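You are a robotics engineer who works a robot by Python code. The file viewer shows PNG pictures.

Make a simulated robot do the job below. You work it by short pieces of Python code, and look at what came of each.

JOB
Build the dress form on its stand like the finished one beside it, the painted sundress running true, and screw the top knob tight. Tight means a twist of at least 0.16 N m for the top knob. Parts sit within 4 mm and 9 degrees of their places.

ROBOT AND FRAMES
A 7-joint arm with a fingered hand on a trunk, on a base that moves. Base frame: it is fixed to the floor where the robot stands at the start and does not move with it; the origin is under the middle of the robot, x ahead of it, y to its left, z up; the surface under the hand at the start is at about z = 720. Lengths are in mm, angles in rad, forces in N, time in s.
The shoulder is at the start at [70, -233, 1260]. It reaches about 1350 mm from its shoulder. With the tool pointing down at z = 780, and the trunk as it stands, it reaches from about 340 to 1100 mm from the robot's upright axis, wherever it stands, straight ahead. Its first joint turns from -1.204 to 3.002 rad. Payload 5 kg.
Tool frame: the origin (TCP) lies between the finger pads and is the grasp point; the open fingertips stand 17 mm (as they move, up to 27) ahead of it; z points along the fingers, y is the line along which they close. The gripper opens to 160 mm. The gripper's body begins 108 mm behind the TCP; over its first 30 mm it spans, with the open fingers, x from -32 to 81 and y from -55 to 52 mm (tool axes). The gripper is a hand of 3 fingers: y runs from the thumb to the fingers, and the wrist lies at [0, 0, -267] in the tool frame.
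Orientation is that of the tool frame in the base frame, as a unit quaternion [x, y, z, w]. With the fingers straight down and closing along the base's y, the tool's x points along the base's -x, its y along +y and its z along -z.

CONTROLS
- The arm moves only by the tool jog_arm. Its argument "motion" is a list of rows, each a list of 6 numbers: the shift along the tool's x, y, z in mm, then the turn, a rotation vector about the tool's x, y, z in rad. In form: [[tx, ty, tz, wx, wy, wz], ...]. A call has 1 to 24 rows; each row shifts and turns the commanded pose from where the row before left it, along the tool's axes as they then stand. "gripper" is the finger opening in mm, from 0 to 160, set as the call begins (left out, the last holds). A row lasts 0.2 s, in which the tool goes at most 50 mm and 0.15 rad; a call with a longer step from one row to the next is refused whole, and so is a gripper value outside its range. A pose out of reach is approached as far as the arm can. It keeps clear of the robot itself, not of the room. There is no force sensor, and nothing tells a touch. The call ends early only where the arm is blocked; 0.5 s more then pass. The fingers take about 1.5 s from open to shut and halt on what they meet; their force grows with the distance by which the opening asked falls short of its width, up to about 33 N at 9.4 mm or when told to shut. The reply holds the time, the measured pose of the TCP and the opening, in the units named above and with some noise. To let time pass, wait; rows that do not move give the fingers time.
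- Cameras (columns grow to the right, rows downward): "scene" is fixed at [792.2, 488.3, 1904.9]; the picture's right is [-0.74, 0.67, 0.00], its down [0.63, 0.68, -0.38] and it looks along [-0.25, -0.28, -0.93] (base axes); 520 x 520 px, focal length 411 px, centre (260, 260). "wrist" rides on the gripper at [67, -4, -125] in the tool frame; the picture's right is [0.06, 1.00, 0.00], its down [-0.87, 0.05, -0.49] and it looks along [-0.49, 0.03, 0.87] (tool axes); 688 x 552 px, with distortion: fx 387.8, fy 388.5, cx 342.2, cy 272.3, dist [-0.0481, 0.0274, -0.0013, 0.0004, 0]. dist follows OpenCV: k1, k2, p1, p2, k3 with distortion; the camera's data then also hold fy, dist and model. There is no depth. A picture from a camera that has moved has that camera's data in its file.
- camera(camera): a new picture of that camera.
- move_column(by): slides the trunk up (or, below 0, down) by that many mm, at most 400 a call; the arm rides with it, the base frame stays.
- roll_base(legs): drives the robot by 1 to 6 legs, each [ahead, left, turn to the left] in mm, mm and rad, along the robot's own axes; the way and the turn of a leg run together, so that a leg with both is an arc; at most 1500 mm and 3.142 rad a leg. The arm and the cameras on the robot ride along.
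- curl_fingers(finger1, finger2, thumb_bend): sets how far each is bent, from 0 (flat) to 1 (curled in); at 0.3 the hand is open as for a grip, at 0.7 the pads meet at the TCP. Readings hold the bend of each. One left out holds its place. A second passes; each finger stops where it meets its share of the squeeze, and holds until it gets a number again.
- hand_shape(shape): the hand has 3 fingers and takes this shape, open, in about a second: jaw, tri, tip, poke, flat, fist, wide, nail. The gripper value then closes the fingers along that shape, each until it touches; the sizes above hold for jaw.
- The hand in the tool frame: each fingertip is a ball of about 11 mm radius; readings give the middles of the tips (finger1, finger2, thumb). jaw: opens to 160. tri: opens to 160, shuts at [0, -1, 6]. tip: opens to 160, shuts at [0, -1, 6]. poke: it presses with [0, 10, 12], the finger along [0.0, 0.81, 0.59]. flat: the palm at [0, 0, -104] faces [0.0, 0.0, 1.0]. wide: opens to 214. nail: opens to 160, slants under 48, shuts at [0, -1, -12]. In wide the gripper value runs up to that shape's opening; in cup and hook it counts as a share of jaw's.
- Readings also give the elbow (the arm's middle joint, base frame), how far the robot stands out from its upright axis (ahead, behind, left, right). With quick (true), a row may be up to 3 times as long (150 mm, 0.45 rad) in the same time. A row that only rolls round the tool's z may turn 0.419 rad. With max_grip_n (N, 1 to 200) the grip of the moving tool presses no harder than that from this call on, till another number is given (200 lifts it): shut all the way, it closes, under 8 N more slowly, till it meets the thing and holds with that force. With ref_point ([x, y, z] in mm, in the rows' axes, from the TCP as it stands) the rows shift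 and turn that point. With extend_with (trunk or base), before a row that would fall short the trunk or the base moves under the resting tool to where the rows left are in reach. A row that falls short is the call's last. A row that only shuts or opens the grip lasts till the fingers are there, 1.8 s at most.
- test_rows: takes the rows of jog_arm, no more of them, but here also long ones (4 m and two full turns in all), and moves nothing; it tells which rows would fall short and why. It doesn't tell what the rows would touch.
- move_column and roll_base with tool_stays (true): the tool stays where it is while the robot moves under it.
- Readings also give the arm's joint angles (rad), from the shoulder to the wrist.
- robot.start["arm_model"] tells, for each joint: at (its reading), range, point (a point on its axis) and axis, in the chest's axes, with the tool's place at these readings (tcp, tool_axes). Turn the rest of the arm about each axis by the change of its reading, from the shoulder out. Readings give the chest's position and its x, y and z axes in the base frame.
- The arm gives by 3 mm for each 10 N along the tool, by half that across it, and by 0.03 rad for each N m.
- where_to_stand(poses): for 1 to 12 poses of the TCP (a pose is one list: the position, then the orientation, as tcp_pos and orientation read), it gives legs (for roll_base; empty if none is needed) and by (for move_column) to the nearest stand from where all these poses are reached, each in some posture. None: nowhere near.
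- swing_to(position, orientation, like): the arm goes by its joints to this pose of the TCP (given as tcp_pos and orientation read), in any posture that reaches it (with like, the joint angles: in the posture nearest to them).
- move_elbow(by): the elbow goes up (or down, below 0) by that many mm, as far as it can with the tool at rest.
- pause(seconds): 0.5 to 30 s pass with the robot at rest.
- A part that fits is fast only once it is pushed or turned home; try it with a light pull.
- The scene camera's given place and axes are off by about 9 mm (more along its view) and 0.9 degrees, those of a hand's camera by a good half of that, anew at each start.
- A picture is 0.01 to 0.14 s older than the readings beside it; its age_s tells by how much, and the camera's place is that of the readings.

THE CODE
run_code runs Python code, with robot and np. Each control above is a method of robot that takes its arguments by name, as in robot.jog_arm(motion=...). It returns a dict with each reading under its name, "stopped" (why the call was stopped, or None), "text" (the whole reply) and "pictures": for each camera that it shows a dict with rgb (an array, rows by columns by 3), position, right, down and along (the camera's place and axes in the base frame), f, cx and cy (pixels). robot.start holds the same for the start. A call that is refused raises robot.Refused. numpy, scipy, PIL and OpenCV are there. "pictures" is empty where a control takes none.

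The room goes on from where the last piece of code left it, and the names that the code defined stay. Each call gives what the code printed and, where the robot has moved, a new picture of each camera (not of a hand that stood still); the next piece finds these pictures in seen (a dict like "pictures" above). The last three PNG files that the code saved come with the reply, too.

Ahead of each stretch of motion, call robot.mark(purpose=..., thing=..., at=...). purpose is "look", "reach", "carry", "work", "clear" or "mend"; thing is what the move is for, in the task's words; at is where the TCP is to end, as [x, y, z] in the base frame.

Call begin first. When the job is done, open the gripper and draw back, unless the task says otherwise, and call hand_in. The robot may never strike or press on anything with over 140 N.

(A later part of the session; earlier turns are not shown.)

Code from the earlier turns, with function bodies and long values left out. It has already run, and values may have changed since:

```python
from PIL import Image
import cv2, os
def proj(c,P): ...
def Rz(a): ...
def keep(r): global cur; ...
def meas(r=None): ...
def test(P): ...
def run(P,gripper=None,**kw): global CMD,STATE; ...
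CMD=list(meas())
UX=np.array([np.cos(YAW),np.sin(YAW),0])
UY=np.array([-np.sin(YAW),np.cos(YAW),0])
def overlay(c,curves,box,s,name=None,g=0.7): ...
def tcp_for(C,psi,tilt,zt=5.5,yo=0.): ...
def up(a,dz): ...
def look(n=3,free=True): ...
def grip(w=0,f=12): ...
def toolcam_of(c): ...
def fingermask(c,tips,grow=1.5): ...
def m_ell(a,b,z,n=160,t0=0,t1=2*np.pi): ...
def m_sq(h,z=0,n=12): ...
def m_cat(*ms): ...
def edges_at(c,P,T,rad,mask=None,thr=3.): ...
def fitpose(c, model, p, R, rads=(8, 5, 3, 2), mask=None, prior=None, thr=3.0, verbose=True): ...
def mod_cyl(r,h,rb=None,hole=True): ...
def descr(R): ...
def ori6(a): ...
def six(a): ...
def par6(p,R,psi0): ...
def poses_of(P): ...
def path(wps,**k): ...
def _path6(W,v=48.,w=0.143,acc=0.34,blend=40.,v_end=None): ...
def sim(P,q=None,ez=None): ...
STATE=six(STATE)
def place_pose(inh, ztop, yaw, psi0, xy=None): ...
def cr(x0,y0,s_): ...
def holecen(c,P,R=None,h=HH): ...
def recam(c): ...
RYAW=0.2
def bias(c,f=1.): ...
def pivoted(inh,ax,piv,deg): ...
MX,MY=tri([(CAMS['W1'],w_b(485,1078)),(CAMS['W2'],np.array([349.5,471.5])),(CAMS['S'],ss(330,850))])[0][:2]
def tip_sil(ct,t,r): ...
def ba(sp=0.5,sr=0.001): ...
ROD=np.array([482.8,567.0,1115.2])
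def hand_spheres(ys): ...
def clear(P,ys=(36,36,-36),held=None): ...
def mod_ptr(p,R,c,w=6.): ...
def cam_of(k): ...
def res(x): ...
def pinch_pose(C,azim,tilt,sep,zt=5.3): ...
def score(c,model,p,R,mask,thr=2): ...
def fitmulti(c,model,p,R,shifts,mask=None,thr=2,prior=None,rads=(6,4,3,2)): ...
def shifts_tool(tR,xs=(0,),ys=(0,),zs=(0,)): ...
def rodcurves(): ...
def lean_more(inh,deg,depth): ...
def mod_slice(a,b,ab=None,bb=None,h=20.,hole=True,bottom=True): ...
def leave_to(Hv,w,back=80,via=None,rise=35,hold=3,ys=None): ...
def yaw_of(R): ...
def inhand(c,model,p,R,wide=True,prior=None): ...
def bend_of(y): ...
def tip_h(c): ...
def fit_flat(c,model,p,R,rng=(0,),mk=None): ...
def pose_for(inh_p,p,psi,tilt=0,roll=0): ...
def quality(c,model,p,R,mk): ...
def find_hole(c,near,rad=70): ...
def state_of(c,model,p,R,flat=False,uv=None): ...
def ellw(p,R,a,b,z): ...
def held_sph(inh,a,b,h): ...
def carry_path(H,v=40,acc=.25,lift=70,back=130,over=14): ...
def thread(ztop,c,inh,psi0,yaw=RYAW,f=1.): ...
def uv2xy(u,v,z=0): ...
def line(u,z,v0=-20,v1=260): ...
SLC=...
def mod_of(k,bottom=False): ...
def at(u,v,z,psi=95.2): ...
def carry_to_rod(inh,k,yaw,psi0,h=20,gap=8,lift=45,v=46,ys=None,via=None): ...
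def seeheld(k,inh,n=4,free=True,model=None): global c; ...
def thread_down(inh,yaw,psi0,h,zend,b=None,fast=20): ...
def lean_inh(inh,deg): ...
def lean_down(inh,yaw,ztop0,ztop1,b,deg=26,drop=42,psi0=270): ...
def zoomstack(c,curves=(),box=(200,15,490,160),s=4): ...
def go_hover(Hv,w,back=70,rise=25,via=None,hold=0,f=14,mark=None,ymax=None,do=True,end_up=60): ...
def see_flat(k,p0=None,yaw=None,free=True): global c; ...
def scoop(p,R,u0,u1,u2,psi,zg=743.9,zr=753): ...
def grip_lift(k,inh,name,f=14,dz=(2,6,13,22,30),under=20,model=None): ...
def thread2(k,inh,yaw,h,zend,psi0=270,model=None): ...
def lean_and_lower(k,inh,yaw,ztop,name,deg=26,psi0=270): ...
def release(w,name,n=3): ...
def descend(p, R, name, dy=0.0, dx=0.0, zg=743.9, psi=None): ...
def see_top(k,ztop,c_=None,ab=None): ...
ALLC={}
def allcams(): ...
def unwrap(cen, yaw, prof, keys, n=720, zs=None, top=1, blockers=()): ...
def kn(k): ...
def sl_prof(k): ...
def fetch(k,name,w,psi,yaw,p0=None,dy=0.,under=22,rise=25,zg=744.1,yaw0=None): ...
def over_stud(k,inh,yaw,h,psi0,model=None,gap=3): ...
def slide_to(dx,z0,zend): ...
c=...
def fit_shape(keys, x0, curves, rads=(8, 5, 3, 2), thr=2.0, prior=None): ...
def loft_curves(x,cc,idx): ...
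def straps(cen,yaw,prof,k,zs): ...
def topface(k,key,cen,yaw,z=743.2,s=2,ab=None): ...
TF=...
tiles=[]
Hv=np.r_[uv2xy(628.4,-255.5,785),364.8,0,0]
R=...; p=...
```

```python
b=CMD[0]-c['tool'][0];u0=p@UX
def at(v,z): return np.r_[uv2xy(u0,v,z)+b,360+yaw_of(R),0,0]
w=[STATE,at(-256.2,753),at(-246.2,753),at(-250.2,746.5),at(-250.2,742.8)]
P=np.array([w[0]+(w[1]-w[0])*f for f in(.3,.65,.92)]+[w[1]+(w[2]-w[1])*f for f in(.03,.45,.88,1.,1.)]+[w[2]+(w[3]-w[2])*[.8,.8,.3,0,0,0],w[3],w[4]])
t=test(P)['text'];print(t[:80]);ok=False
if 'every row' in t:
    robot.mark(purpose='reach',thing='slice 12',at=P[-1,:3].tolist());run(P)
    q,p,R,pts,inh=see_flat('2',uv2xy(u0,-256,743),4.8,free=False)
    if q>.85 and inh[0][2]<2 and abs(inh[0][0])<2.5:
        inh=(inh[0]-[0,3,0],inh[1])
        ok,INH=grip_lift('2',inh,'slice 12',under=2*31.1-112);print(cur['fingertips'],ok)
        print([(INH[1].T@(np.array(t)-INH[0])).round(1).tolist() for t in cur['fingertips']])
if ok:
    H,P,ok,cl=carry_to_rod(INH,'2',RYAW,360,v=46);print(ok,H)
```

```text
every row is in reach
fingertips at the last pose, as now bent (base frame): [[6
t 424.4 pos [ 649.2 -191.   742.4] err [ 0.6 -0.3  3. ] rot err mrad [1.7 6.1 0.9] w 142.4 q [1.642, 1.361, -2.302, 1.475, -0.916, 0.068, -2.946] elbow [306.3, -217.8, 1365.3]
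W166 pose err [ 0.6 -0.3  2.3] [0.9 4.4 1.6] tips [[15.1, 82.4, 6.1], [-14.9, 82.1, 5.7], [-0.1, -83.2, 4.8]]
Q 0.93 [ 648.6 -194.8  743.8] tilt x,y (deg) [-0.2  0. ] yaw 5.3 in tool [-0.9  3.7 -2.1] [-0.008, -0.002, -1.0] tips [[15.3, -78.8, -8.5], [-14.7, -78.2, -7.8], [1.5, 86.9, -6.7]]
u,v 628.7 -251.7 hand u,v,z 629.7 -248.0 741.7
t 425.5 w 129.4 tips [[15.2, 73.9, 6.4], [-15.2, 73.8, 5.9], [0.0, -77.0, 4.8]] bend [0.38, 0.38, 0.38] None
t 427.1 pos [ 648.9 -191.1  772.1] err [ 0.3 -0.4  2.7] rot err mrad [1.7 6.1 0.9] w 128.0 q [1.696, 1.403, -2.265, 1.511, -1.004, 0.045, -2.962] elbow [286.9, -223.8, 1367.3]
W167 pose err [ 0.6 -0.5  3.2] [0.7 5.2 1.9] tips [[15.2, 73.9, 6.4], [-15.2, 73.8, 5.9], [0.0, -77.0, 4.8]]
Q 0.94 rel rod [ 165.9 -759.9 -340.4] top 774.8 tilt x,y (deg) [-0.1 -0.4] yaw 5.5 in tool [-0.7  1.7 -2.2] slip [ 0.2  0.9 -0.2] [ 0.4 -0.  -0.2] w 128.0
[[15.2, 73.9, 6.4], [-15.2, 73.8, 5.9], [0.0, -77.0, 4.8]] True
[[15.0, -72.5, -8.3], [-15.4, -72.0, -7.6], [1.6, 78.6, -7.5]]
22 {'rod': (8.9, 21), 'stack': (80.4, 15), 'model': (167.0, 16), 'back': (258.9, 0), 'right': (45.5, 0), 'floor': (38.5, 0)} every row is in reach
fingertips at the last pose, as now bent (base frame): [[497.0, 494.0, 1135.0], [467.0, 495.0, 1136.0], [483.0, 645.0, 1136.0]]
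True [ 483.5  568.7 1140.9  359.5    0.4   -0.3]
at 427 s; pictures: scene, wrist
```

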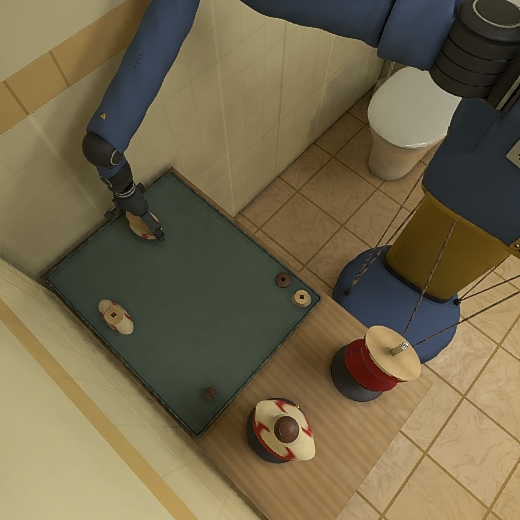

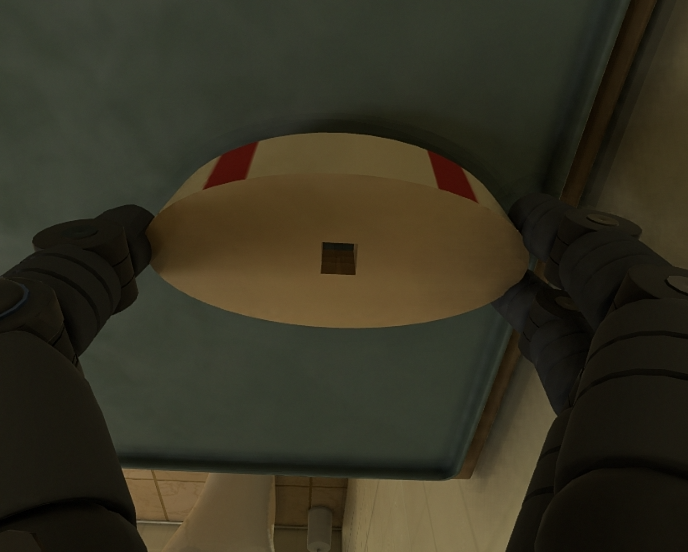

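```python
def stud_px(c,p,rad=16):
    # the stud's flat tip is the bright disc in the hole
    u=proj(c,ROD)[0];return u
robot.mark(purpose='carry',thing='slice 12',at=H[:3].tolist());run(P)
q,p,R,pts,inh=seeheld('2',INH)
if q>.72 and np.linalg.norm(inh[0]-INH[0])<2.5:
    INH=inh
    q,p,R,pts,inh=over_stud('2',INH,RYAW,20,360)
    u=proj(c,p)[0].astype(int)
    overlay(c,[(pts,(0,255,0))]+rodcurves(),(u[0]-50,u[1]-50,u[0]+50,u[1]+50),10,'a.png',.5)
```

```text
t 432.7 pos [ 481.9  569.1 1141.6] err [-1.6  0.4  0.7] rot err mrad [-6.4  2.9  2.4] w 127.5 q [2.101, 0.415, -1.855, 2.342, -1.199, 0.314, -1.07] elbow [564.7, 176.0, 1641.1]
W168 pose err [-1.6 -0.3  1.1] [-6.5  2.7  1.6] tips [[15.2, 73.9, 6.4], [-15.2, 73.8, 5.9], [0.0, -77.0, 4.8]]
Q 0.93 rel rod [-1.2 -0.2 29.2] top 1144.4 tilt x,y (deg) [0.  0.3] yaw 0.5 in tool [-0.3  1.5 -2.3] slip [ 0.4 -0.1 -0.1] [ 0.   0.1 -0.2] w 127.5
t 433.9 pos [ 483.4  569.  1120.6] err [-0.9  0.2  0.6] rot err mrad [-5.9  1.   5.2] w 127.5 q [2.073, 0.407, -1.878, 2.342, -1.19, 0.271, -1.072] elbow [575.2, 180.7, 1628.0]
W169 pose err [-1.1 -0.   1.2] [-5.4  0.5  4.4] tips [[15.2, 73.9, 6.4], [-15.2, 73.8, 5.9], [0.0, -77.0, 4.8]]
Q 0.91 rel rod [0.  0.3 8.5] top 1123.7 tilt x,y (deg) [-0.   0.3] yaw 0.4 in tool [-0.3  1.5 -2.4] slip [ 0.   0.  -0.1] [0.  0.1 0. ] w 127.5
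at 434 s; pictures: scene, wrist, a.png
```

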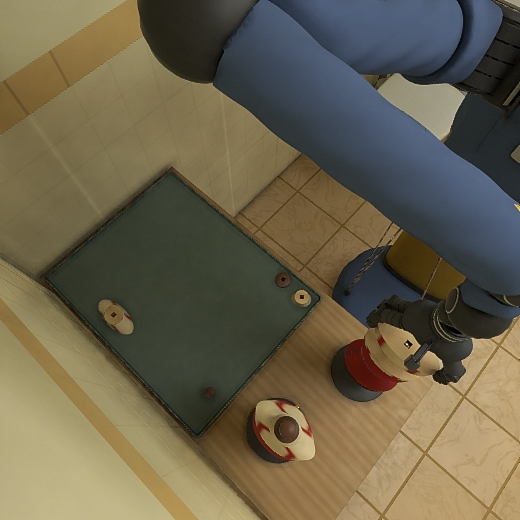

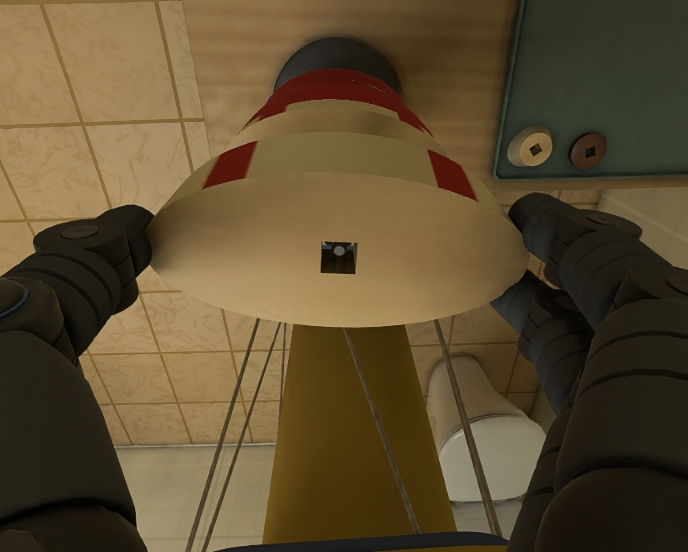

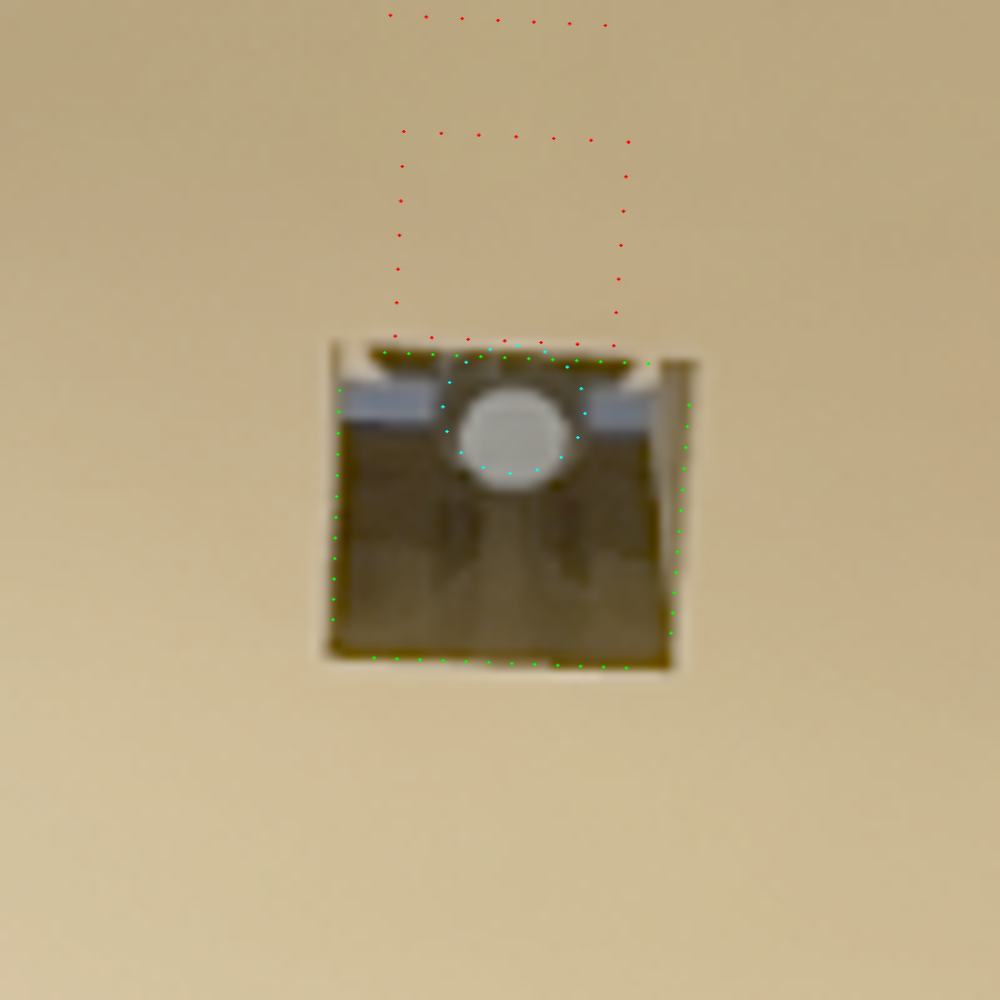

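```python
slide_to([-1.0,-.2],p[2],1049.6)
q,p,R,pts,inh=seeheld('2',INH,free=False,model=mod_slice(70.1,31.1,hole=False))
if abs(p[2]-1049.5)<3:
    release(150,'slice 12',3)
    c=look(free=False)
    p,R,pts=see_top('2',1049.)
```

```text
t 436.1 pos [ 482.1  568.7 1048.1] err [-1.2  0.1  2.2] rot err mrad [-1.9 -1.   3.2] w 128.8 q [1.969, 0.379, -1.955, 2.337, -1.161, 0.122, -1.075] elbow [598.7, 197.6, 1578.0]
W170 pose err [-1.3 -0.2  1.9] [-2.6 -0.5  3.8] tips [[15.2, 73.9, 6.4], [-15.2, 73.8, 5.9], [0.0, -77.0, 4.8]]
Q 0.86 rel rod [ -1.2   0.  -65.2] top 1050.0 tilt x,y (deg) [-0.3  0.1] yaw 0.4 in tool [-0.4  1.4 -2.2] slip [-0.  -0.1  0.2] [ 0.   0.3 -0. ] w 128.8
released 437.7 151.7 [[14.7, 85.9, 7.8], [-14.8, 84.7, 7.3], [-0.4, -88.4, 6.0]]
W171 pose err [-1.5 -0.6  1.2] [-5.9 -1.3  3.2] tips [[14.7, 85.9, 7.8], [-14.8, 84.7, 7.3], [-0.4, -88.4, 6.0]]
fit n 169 med 0.10 inl 0.95 sd [0.  0.6 0.1 0.8 0.1 0.5]
top [ 481.5  566.9 1050.1] tilt x,y (deg) [-0.2  0.4] yaw 0.6
at 438 s; pictures: scene, wrist
```

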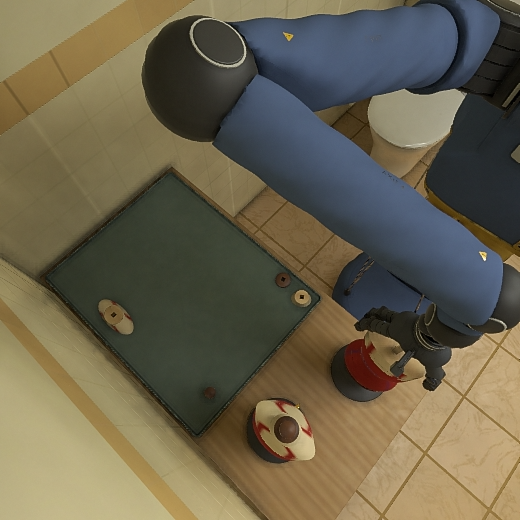

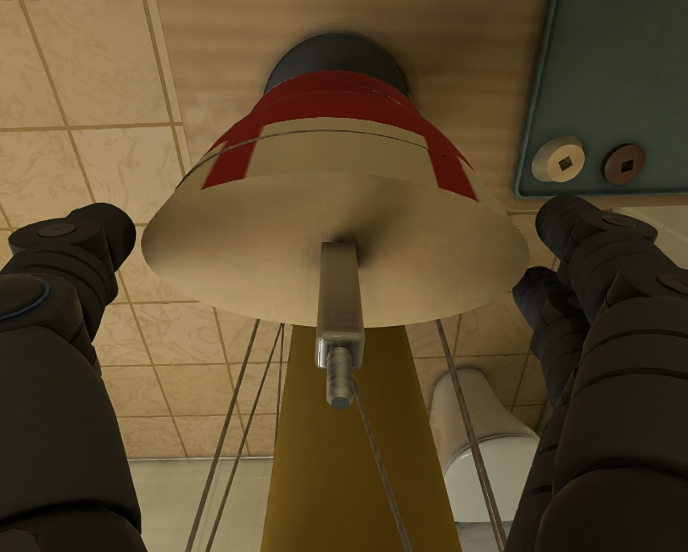

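```python
STACK=[1050,70]
A=STATE+[55,-12,42,-6,0,0]
robot.mark(purpose='clear',thing='slice 12',at=A[:3].tolist())
run(path([STATE,STATE+[12,0,22,0,0,0],A],v=36,acc=.5,blend=15,v_end=.8))
Hv=np.r_[uv2xy(882.5,-100.5,775),274.5,0,0]
P=path([STATE,STATE+[75,-90,0,-15,0,0],Hv+np.r_[-40,45,55,8,0,0],Hv],blend=[70,60],acc=.5)
cl=clear(P,(60,60,-60));t=test(P)['text'];print(len(P),cl,t[:60],clear(P[:7],(86,86,-86)),clear(np.array([Hv,up(Hv,-40)]),(42,42,-42)))
if 'every row' in t and cl['rod'][0]>10 and cl['model'][0]>25:
    robot.mark(purpose='reach',thing='slice 13 (shoulders)',at=Hv[:3].tolist())
    run(P,gripper=62,max_grip_n=12)
    c=look(n=4);print(cur['width'],cur['fingertips'])
    M10=mod_slice(30,25,70.1,31.)
    q,p,R,pts,inh=state_of(c,M10,np.r_[888.6,-21.6,743.4],Rz(np.radians(4.5)),flat=True)
    overlay(c,[(pts,(0,255,0))],(0,0,688,552),2,'a.png',.6)
```

```text
t 438.8 pos [ 537.3  556.1 1088.8] err [-1.  -0.5  0.9] rot err mrad [-6.2  3.  -2.2] w 151.7 q [2.007, 0.442, -1.946, 2.248, -1.197, 0.209, -1.107] elbow [587.3, 164.0, 1599.0]
17 {'rod': (67.2, 0), 'stack': (22.5, 0), 'model': (4.7, 3), 'back': (15.5, 16), 'right': (182.5, 16), 'floor': (31.5, 16)} every row is in reach
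fingertips at the last pose, as now be {'rod': (71.6, 0), 'stack': (33.4, 0), 'model': (-9.8, 3), 'back': (184.5, 6), 'right': (543.6, 6), 'floor': (257.1, 6)} {'rod': (649.6, 0), 'stack': (586.6, 0), 'model': (435.6, 1), 'back': (19.9, 1), 'right': (182.5, 1), 'floor': (-7.3, 1)}
at 439 s; pictures: scene, wrist
```

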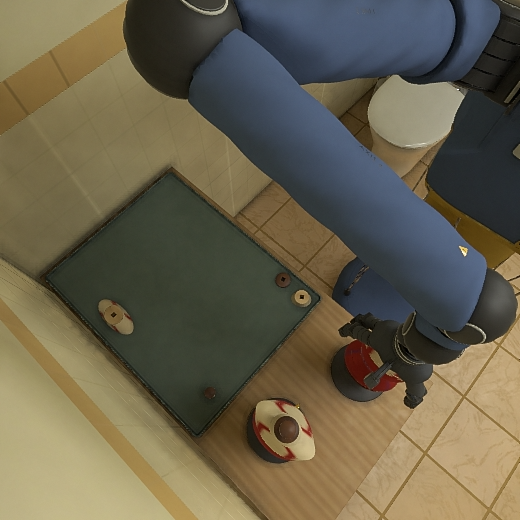

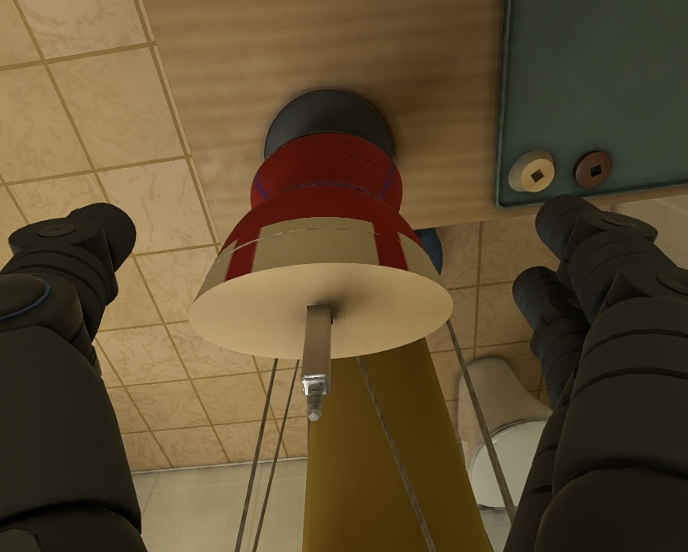

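```python
P=path([STATE,STATE+[45,-190,-15,-22,0,0],Hv+np.r_[-40,45,55,8,0,0],Hv],blend=[110,60],acc=.4)
cl=clear(P,(60,60,-60));c2=clear(P[:7],(86,86,-86));t=test(P)['text'];print(len(P),cl,t[:60],c2)
if 'every row' in t and min(cl['rod'][0],c2['rod'][0],cl['stack'][0])>10 and min(cl['model'][0],c2['model'][0])>25:
    robot.mark(purpose='reach',thing='slice 13 (shoulders)',at=Hv[:3].tolist())
    run(P,gripper=62,max_grip_n=12)
    c=look(n=4);print(cur['width'],cur['fingertips'])
    M10=mod_slice(30,25,70.1,31.)
    q,p,R,pts,inh=state_of(c,M10,np.r_[888.6,-21.6,743.4],Rz(np.radians(4.5)),flat=True)
    overlay(c,[(pts,(0,255,0))],(0,0,688,552),2,'a.png',.6)
```

```text
18 {'rod': (55.8, 0), 'stack': (16.1, 0), 'model': (67.2, 3), 'back': (15.5, 17), 'right': (182.5, 17), 'floor': (31.5, 17)} every row is in reach
fingertips at the last pose, as now be {'rod': (59.8, 0), 'stack': (22.0, 0), 'model': (52.9, 3), 'back': (240.8, 6), 'right': (529.9, 6), 'floor': (281.5, 6)}
t 443.0 pos [887.6 -23.1 776.1] err [-0.3 -1.4  1.1] rot err mrad [-0.1  2.8 -0.7] w 61.8 q [1.58, 0.901, -2.224, 1.129, -0.974, 0.26, -1.19] elbow [514.7, -63.6, 1361.3]
W172 pose err [-1.  -1.4  1.5] [-0.4  2.4  0.2] tips [[14.9, 42.6, -0.8], [-14.4, 41.7, -0.6], [0.0, -42.8, -2.1]]
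61.8 [[14.9, 42.6, -0.8], [-14.4, 41.7, -0.6], [0.0, -42.8, -2.1]]
Q 0.91 [888.2 -21.7 744.2] tilt x,y (deg) [ 0.  -0.1] yaw 4.8 in tool [-1.3 -1.5 32.4] [0.001, 0.002, -1.0] tips [[-44.1, -16.0, 33.3], [-43.1, 13.3, 33.0], [41.3, -1.5, 34.4]]
at 443 s; pictures: scene, wrist, a.png
```

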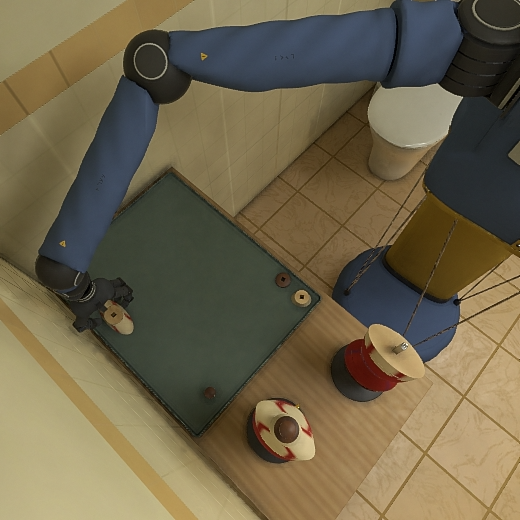

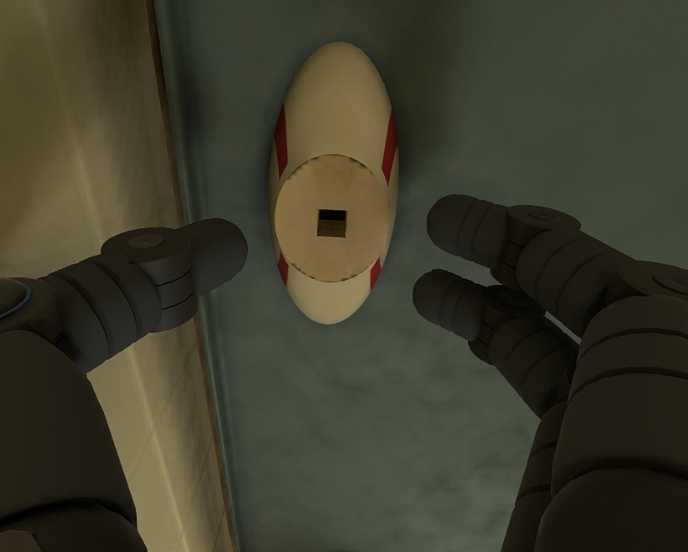

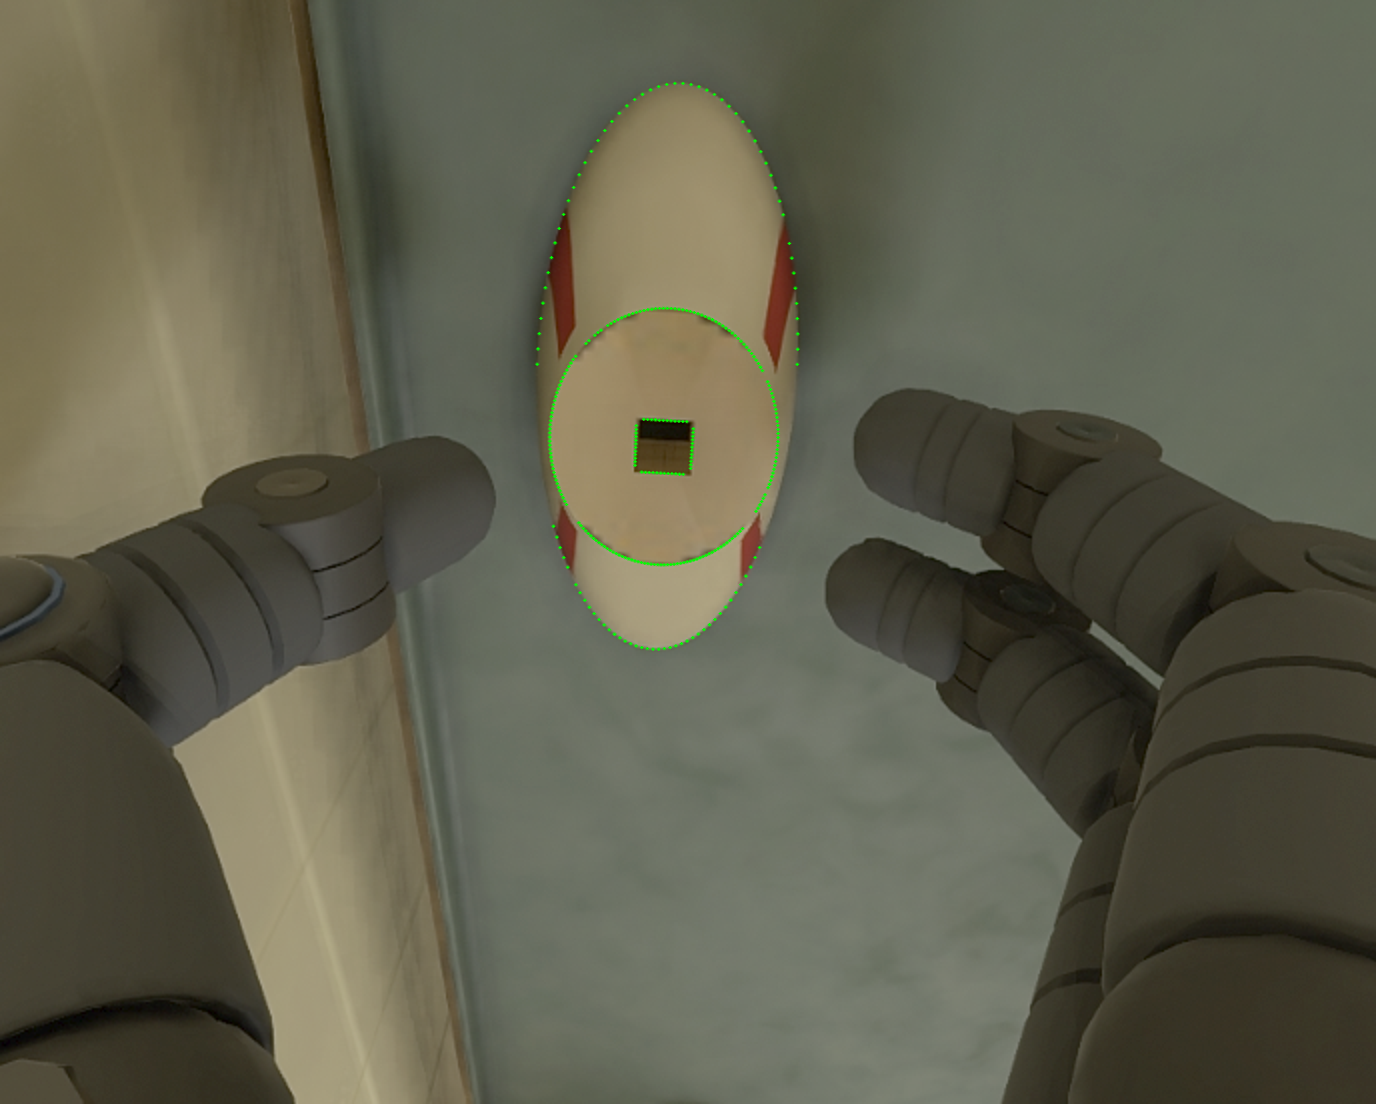

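```python
b=CMD[0]-c['tool'][0];u0,v0=p@UX,p@UY;ps=270+yaw_of(R)
def at(u,z): return np.r_[uv2xy(u,v0,z)+b,ps,0,0]
w=[STATE,at(u0,739),at(u0-22,738.2)]
P=np.array([w[0]+(w[1]-w[0])*f for f in(.25,.6,.88)]+[w[1]+(w[2]-w[1])*f for f in(.0,.15,.42,.7,.92,1.)])
robot.mark(purpose='reach',thing='slice 13 (shoulders)',at=at(u0-20,729.5)[:3].tolist());run(P)
G=at(u0-20,729.8)
run(np.array([STATE+(G-STATE)*f for f in(.15,.5,.85,1.)]),gripper=54,max_grip_n=12)
c=look(n=4,free=False);print(cur['width'],cur['fingertips'],c['tool'][0][2])
q,p,R,pts,inh=state_of(c,M10,uv2xy(u0-19,v0,743.6),R,flat=True)
overlay(c,[(pts,(0,255,0))],(100,0,600,420),3,'a.png',.5)
```

```text
t 445.9 pos [866.  -24.1 738.9] err [-1.4 -1.9  2.2] rot err mrad [ 0.   0.  -5.2] w 61.8 q [1.496, 0.923, -2.155, 1.141, -0.955, 0.202, -1.201] elbow [505.3, -69.3, 1340.5]
t 447.9 pos [869.3 -22.8 729.8] err [-0.1 -0.8  1.5] rot err mrad [ 0.   0.  -5.2] w 52.7 q [1.48, 0.913, -2.154, 1.124, -0.944, 0.208, -1.203] elbow [505.3, -66.3, 1332.4]
W173 pose err [-0.3 -0.7  2.2] [-0.7  0.9 -4. ] tips [[14.9, 36.2, -9.2], [-14.4, 35.6, -8.1], [0.8, -37.9, -8.1]]
52.7 [[14.9, 36.2, -9.2], [-14.4, 35.6, -8.1], [0.8, -37.9, -8.1]] 730.4636496175958
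Q 0.92 [868.9 -23.2 743.7] tilt x,y (deg) [-0. -0.] yaw 5.3 in tool [  0.5   0.2 -13.3] [0.001, 0.001, -1.0] tips [[-36.2, -14.0, -4.0], [-35.2, 15.3, -5.1], [38.1, -0.8, -5.2]]
at 448 s; pictures: scene, wrist, a.png
```

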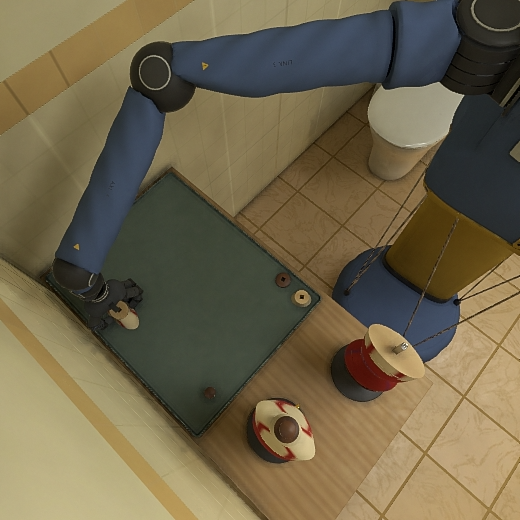

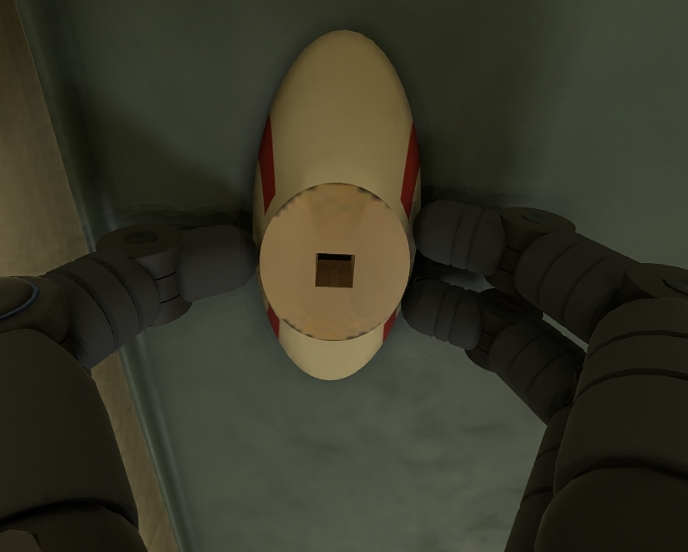

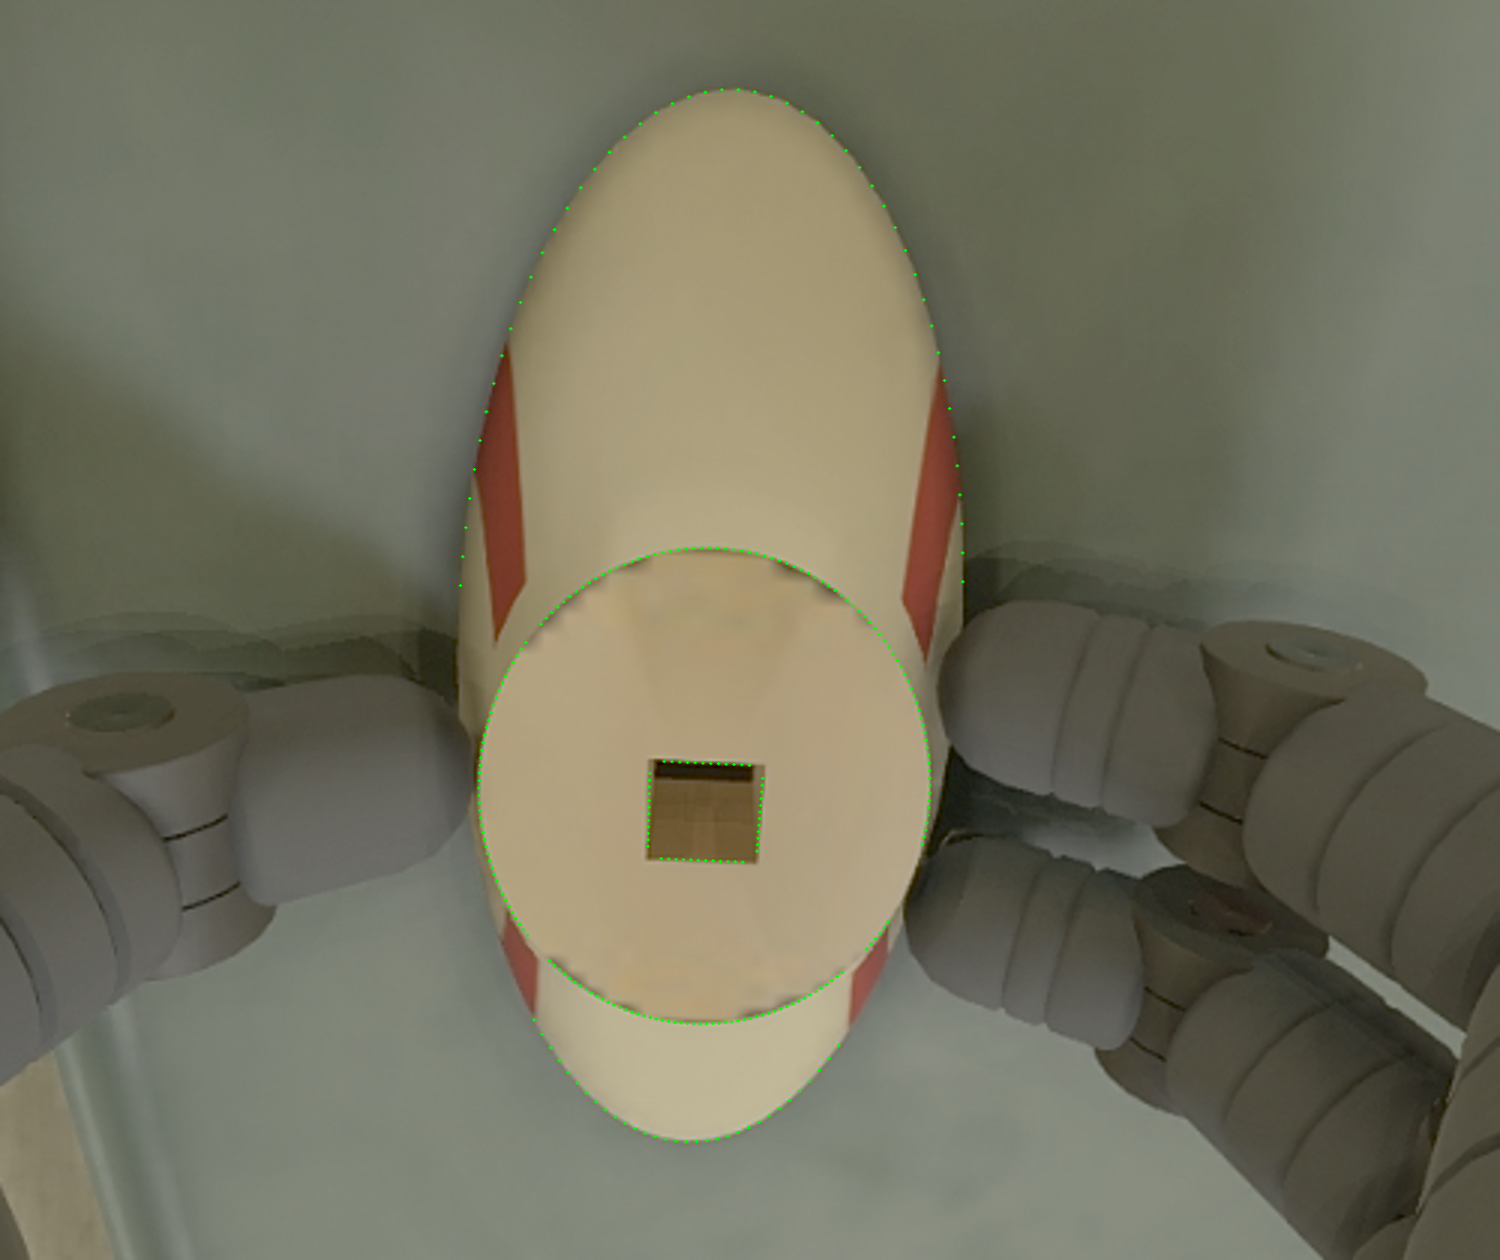

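```python
run(np.array([up(STATE,d) for d in(-2,-4,-5.6,-6.4,-6.4)]),gripper=47,max_grip_n=5)
c=look(n=3,free=False);print(cur['width'],cur['fingertips'],c['tool'][0][2])
q,p,R,pts,inh=state_of(c,M10,p,R)
im1=overlay(c,[],(190,170,490,370),4,None,.45)
Image.fromarray(im1).save('a.png')
```

```text
t 449.1 pos [868.6 -22.  727.3] err [-0.8  0.   5.4] rot err mrad [-1.4 -1.5 -2.4] w 50.3 q [1.471, 0.909, -2.152, 1.115, -0.937, 0.209, -1.206] elbow [505.9, -64.9, 1330.2]
W174 pose err [-0.5 -0.   5. ] [-0.1 -0.  -3. ] tips [[15.3, 35.1, -9.3], [-16.2, 34.6, -10.4], [-0.3, -38.0, -9.5]]
50.3 [[15.3, 35.1, -9.3], [-16.2, 34.6, -10.4], [-0.3, -38.0, -9.5]] 726.8962880483463
Q 0.92 [869.  -22.5 743.7] tilt x,y (deg) [-0.1 -0. ] yaw 5.2 in tool [  0.5  -0.  -16.8] [0.001, 0.001, -1.0] tips [[-35.3, -14.5, -7.4], [-34.5, 17.0, -6.4], [38.0, 0.4, -7.3]]
at 449 s; pictures: scene, wrist, a.png
```

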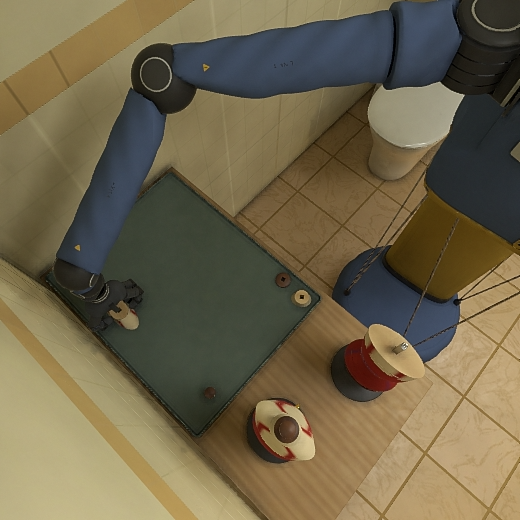

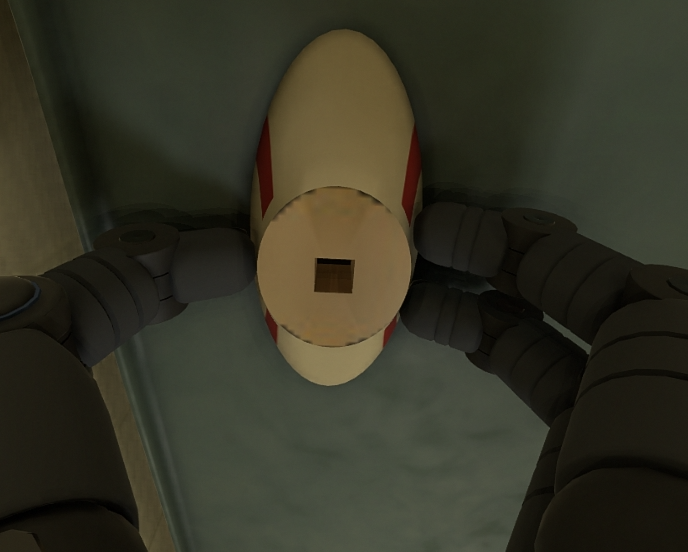

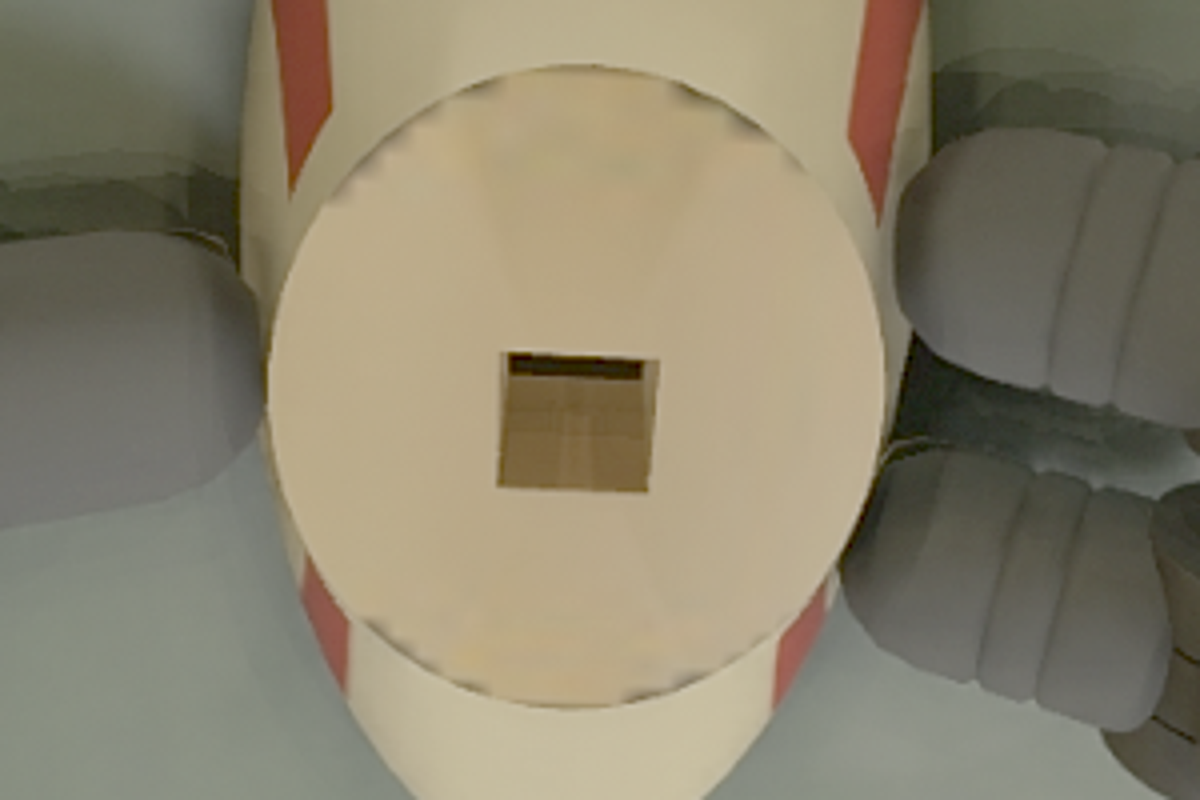

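```python
import inspect
robot.mark(purpose='reach',thing='slice 13 (shoulders)',at=STATE[:3].tolist())
r=grip(30,14)
c=look(n=4,free=False)
q,p1,R1,pts,inh1=state_of(c,M10,p,R)
print(meas()[0])
```

```text
t 449.7 w 49.0 tips [[14.8, 35.2, -10.6], [-15.1, 34.8, -11.1], [-0.3, -38.0, -9.5]] bend [0.62, 0.62, 0.47] None
W175 pose err [-0.2 -0.   4.6] [-0.2 -0.4 -2.9] tips [[14.8, 35.2, -10.6], [-15.1, 34.8, -11.1], [-0.3, -38.0, -9.5]]
Q 0.93 [869.6 -22.5 743.7] tilt x,y (deg) [-0. -0.] yaw 5.1 in tool [  0.5  -0.4 -17.2] [0.001, 0.0, -1.0] tips [[-35.8, -14.0, -6.6], [-35.1, 15.9, -6.1], [37.6, 0.5, -7.7]]
[868.8 -22.1 726.9]
at 450 s; pictures: scene, wrist
```

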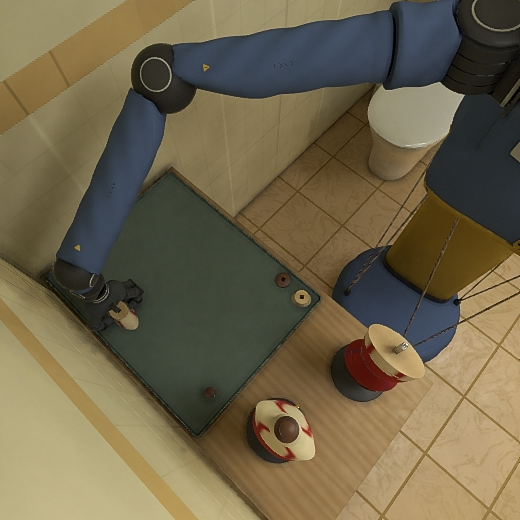

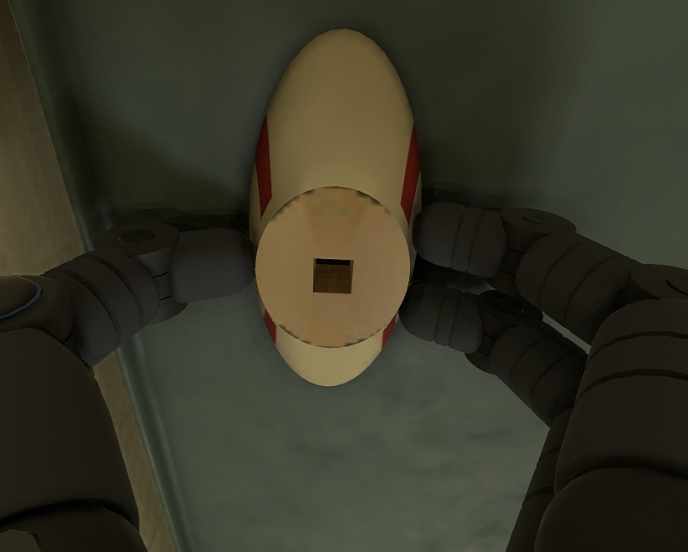

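```python
tp,tR=c['tool']
def sph(cen,r,n=60):
    v=cen-c['position'] if 'position' in c else None
    v/=np.linalg.norm(v);a=np.cross(v,[0,0,1.]);a/=np.linalg.norm(a);b=np.cross(v,a);t=np.linspace(0,2*np.pi,n)
    return cen+r*(np.outer(np.cos(t),a)+np.outer(np.sin(t),b))
print(c.keys())
cv=[]
try:
    for t in cur['fingertips']: cv.append((sph(tp+tR@np.array(t),11),(0,255,0)))
except Exception as e: print(e)
overlay(c,cv,(150,150,530,400),3,'z1.png',g=0.5)
overlay(c,[],(150,150,530,400),3,'z2.png',g=0.45)
```

```text
dict_keys(['position', 'right', 'down', 'along', 'f', 'cx', 'cy', 'fy', 'dist', 'model', 'age_s', 'rgb', 'reading', 'tool', 'name', '_f'])
at 450 s; pictures: z1.png, z2.png
```

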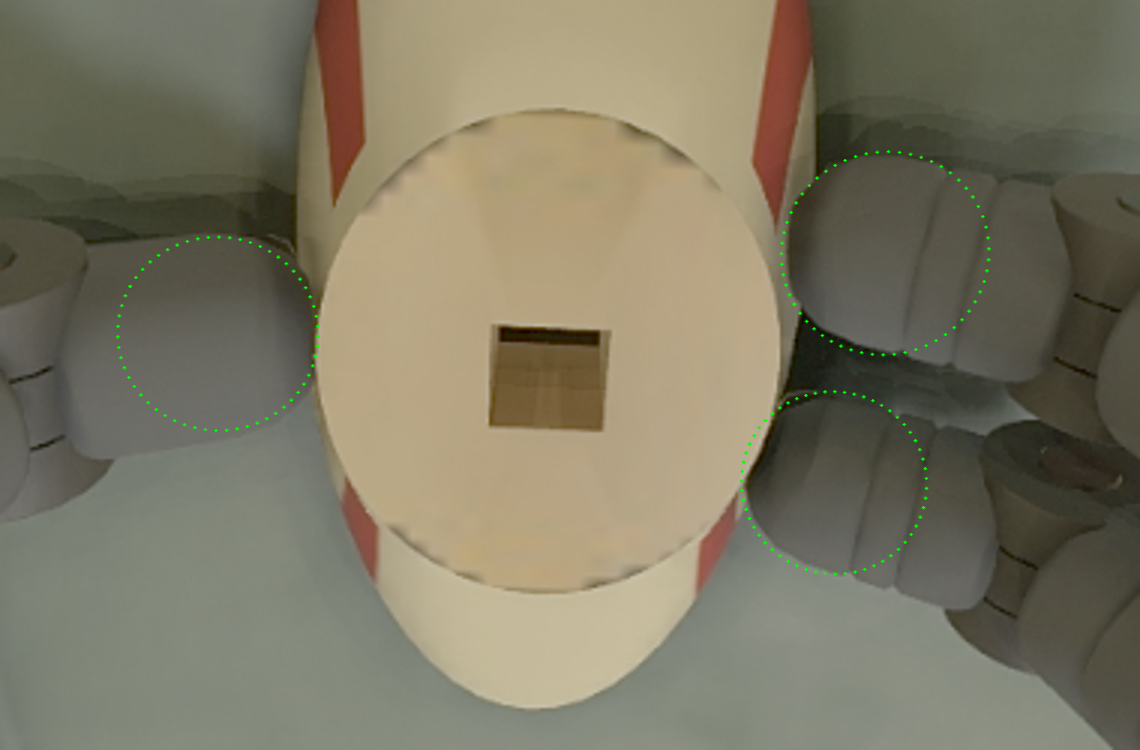

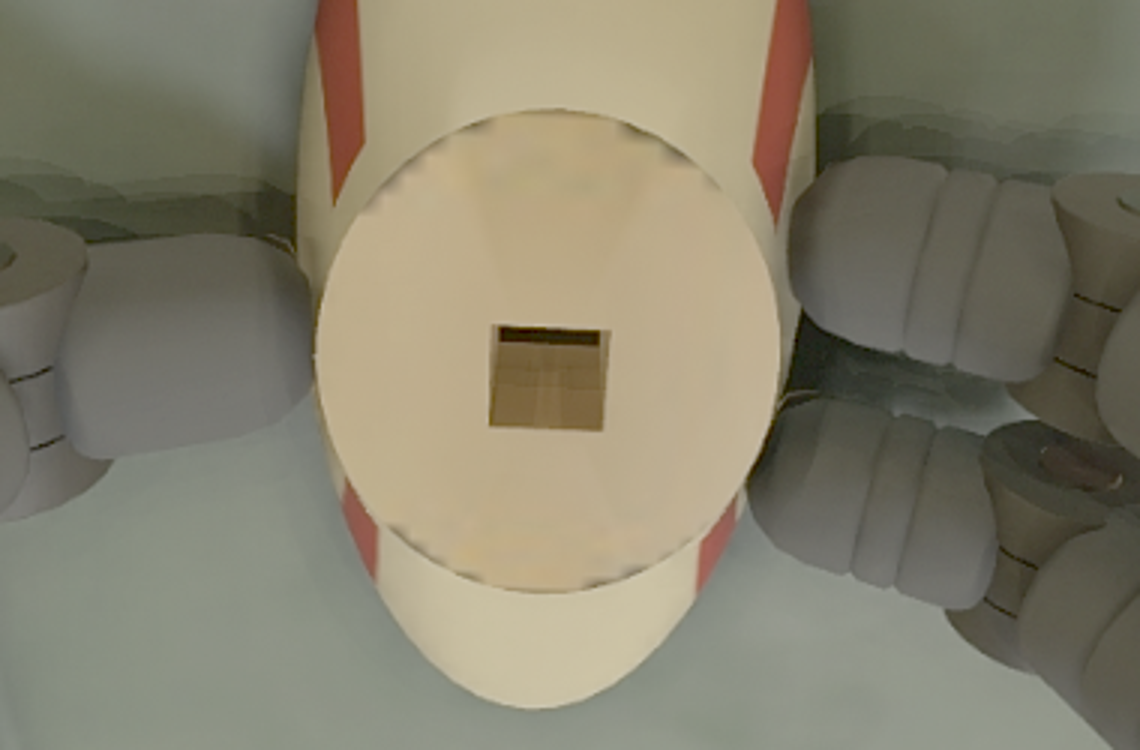

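```python
robot.mark(purpose='carry',thing='slice 13 (shoulders)',at=up(STATE,16)[:3].tolist())
run(np.array([up(STATE,d) for d in (1,2,3,4,5,6.5,8.5,11,14,16)]))
q,p2,R2,pts,INH=seeheld('10',inh1,free=False,model=M10)
```

```text
t 452.2 pos [868.4 -22.7 740.2] err [-1.  -0.7  2.3] rot err mrad [-1.5  1.4 -6.7] w 49.5 q [1.492, 0.92, -2.149, 1.134, -0.958, 0.204, -1.204] elbow [505.8, -67.1, 1338.0]
W176 pose err [-0.7 -0.2  2.6] [-0.7  1.8 -5.2] tips [[14.8, 35.2, -10.6], [-15.3, 33.1, -11.5], [-0.3, -38.0, -9.5]]
Q 0.92 rel rod [ 386.2 -589.9 -358.1] top 757.1 tilt x,y (deg) [-0.6 -0.7] yaw 4.7 in tool [  0.6  -0.2 -16.6] slip [0.1 0.2 0.6] [ 0.8 -0.7  0.2] w 49.5
at 452 s; pictures: scene, wrist
```

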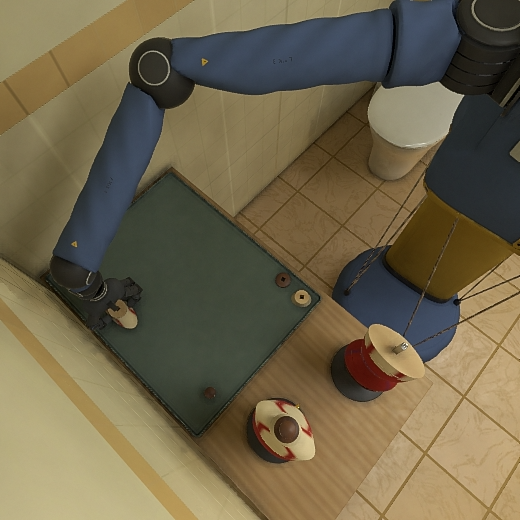

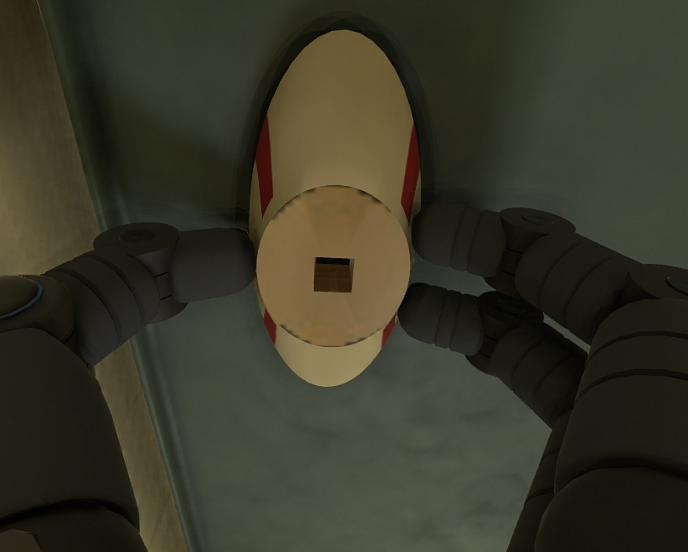

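```python
keep(robot.pause(seconds=1.5))
q,p3,R3,pts,INH2=seeheld('10',INH,free=False,model=M10)
print(cur['time_s'])
```

```text
W177 pose err [-0.8 -0.3  2.5] [-0.8  1.9 -4.4] tips [[14.8, 35.2, -10.6], [-15.3, 33.1, -11.5], [-0.3, -38.0, -9.5]]
Q 0.92 rel rod [ 386.1 -589.9 -358.2] top 757.0 tilt x,y (deg) [-0.6 -0.7] yaw 4.8 in tool [  0.6  -0.2 -16.6] slip [-0. -0.  0.] [-0.  0. -0.] w 49.5
453.7
at 454 s; pictures: scene, wrist
```

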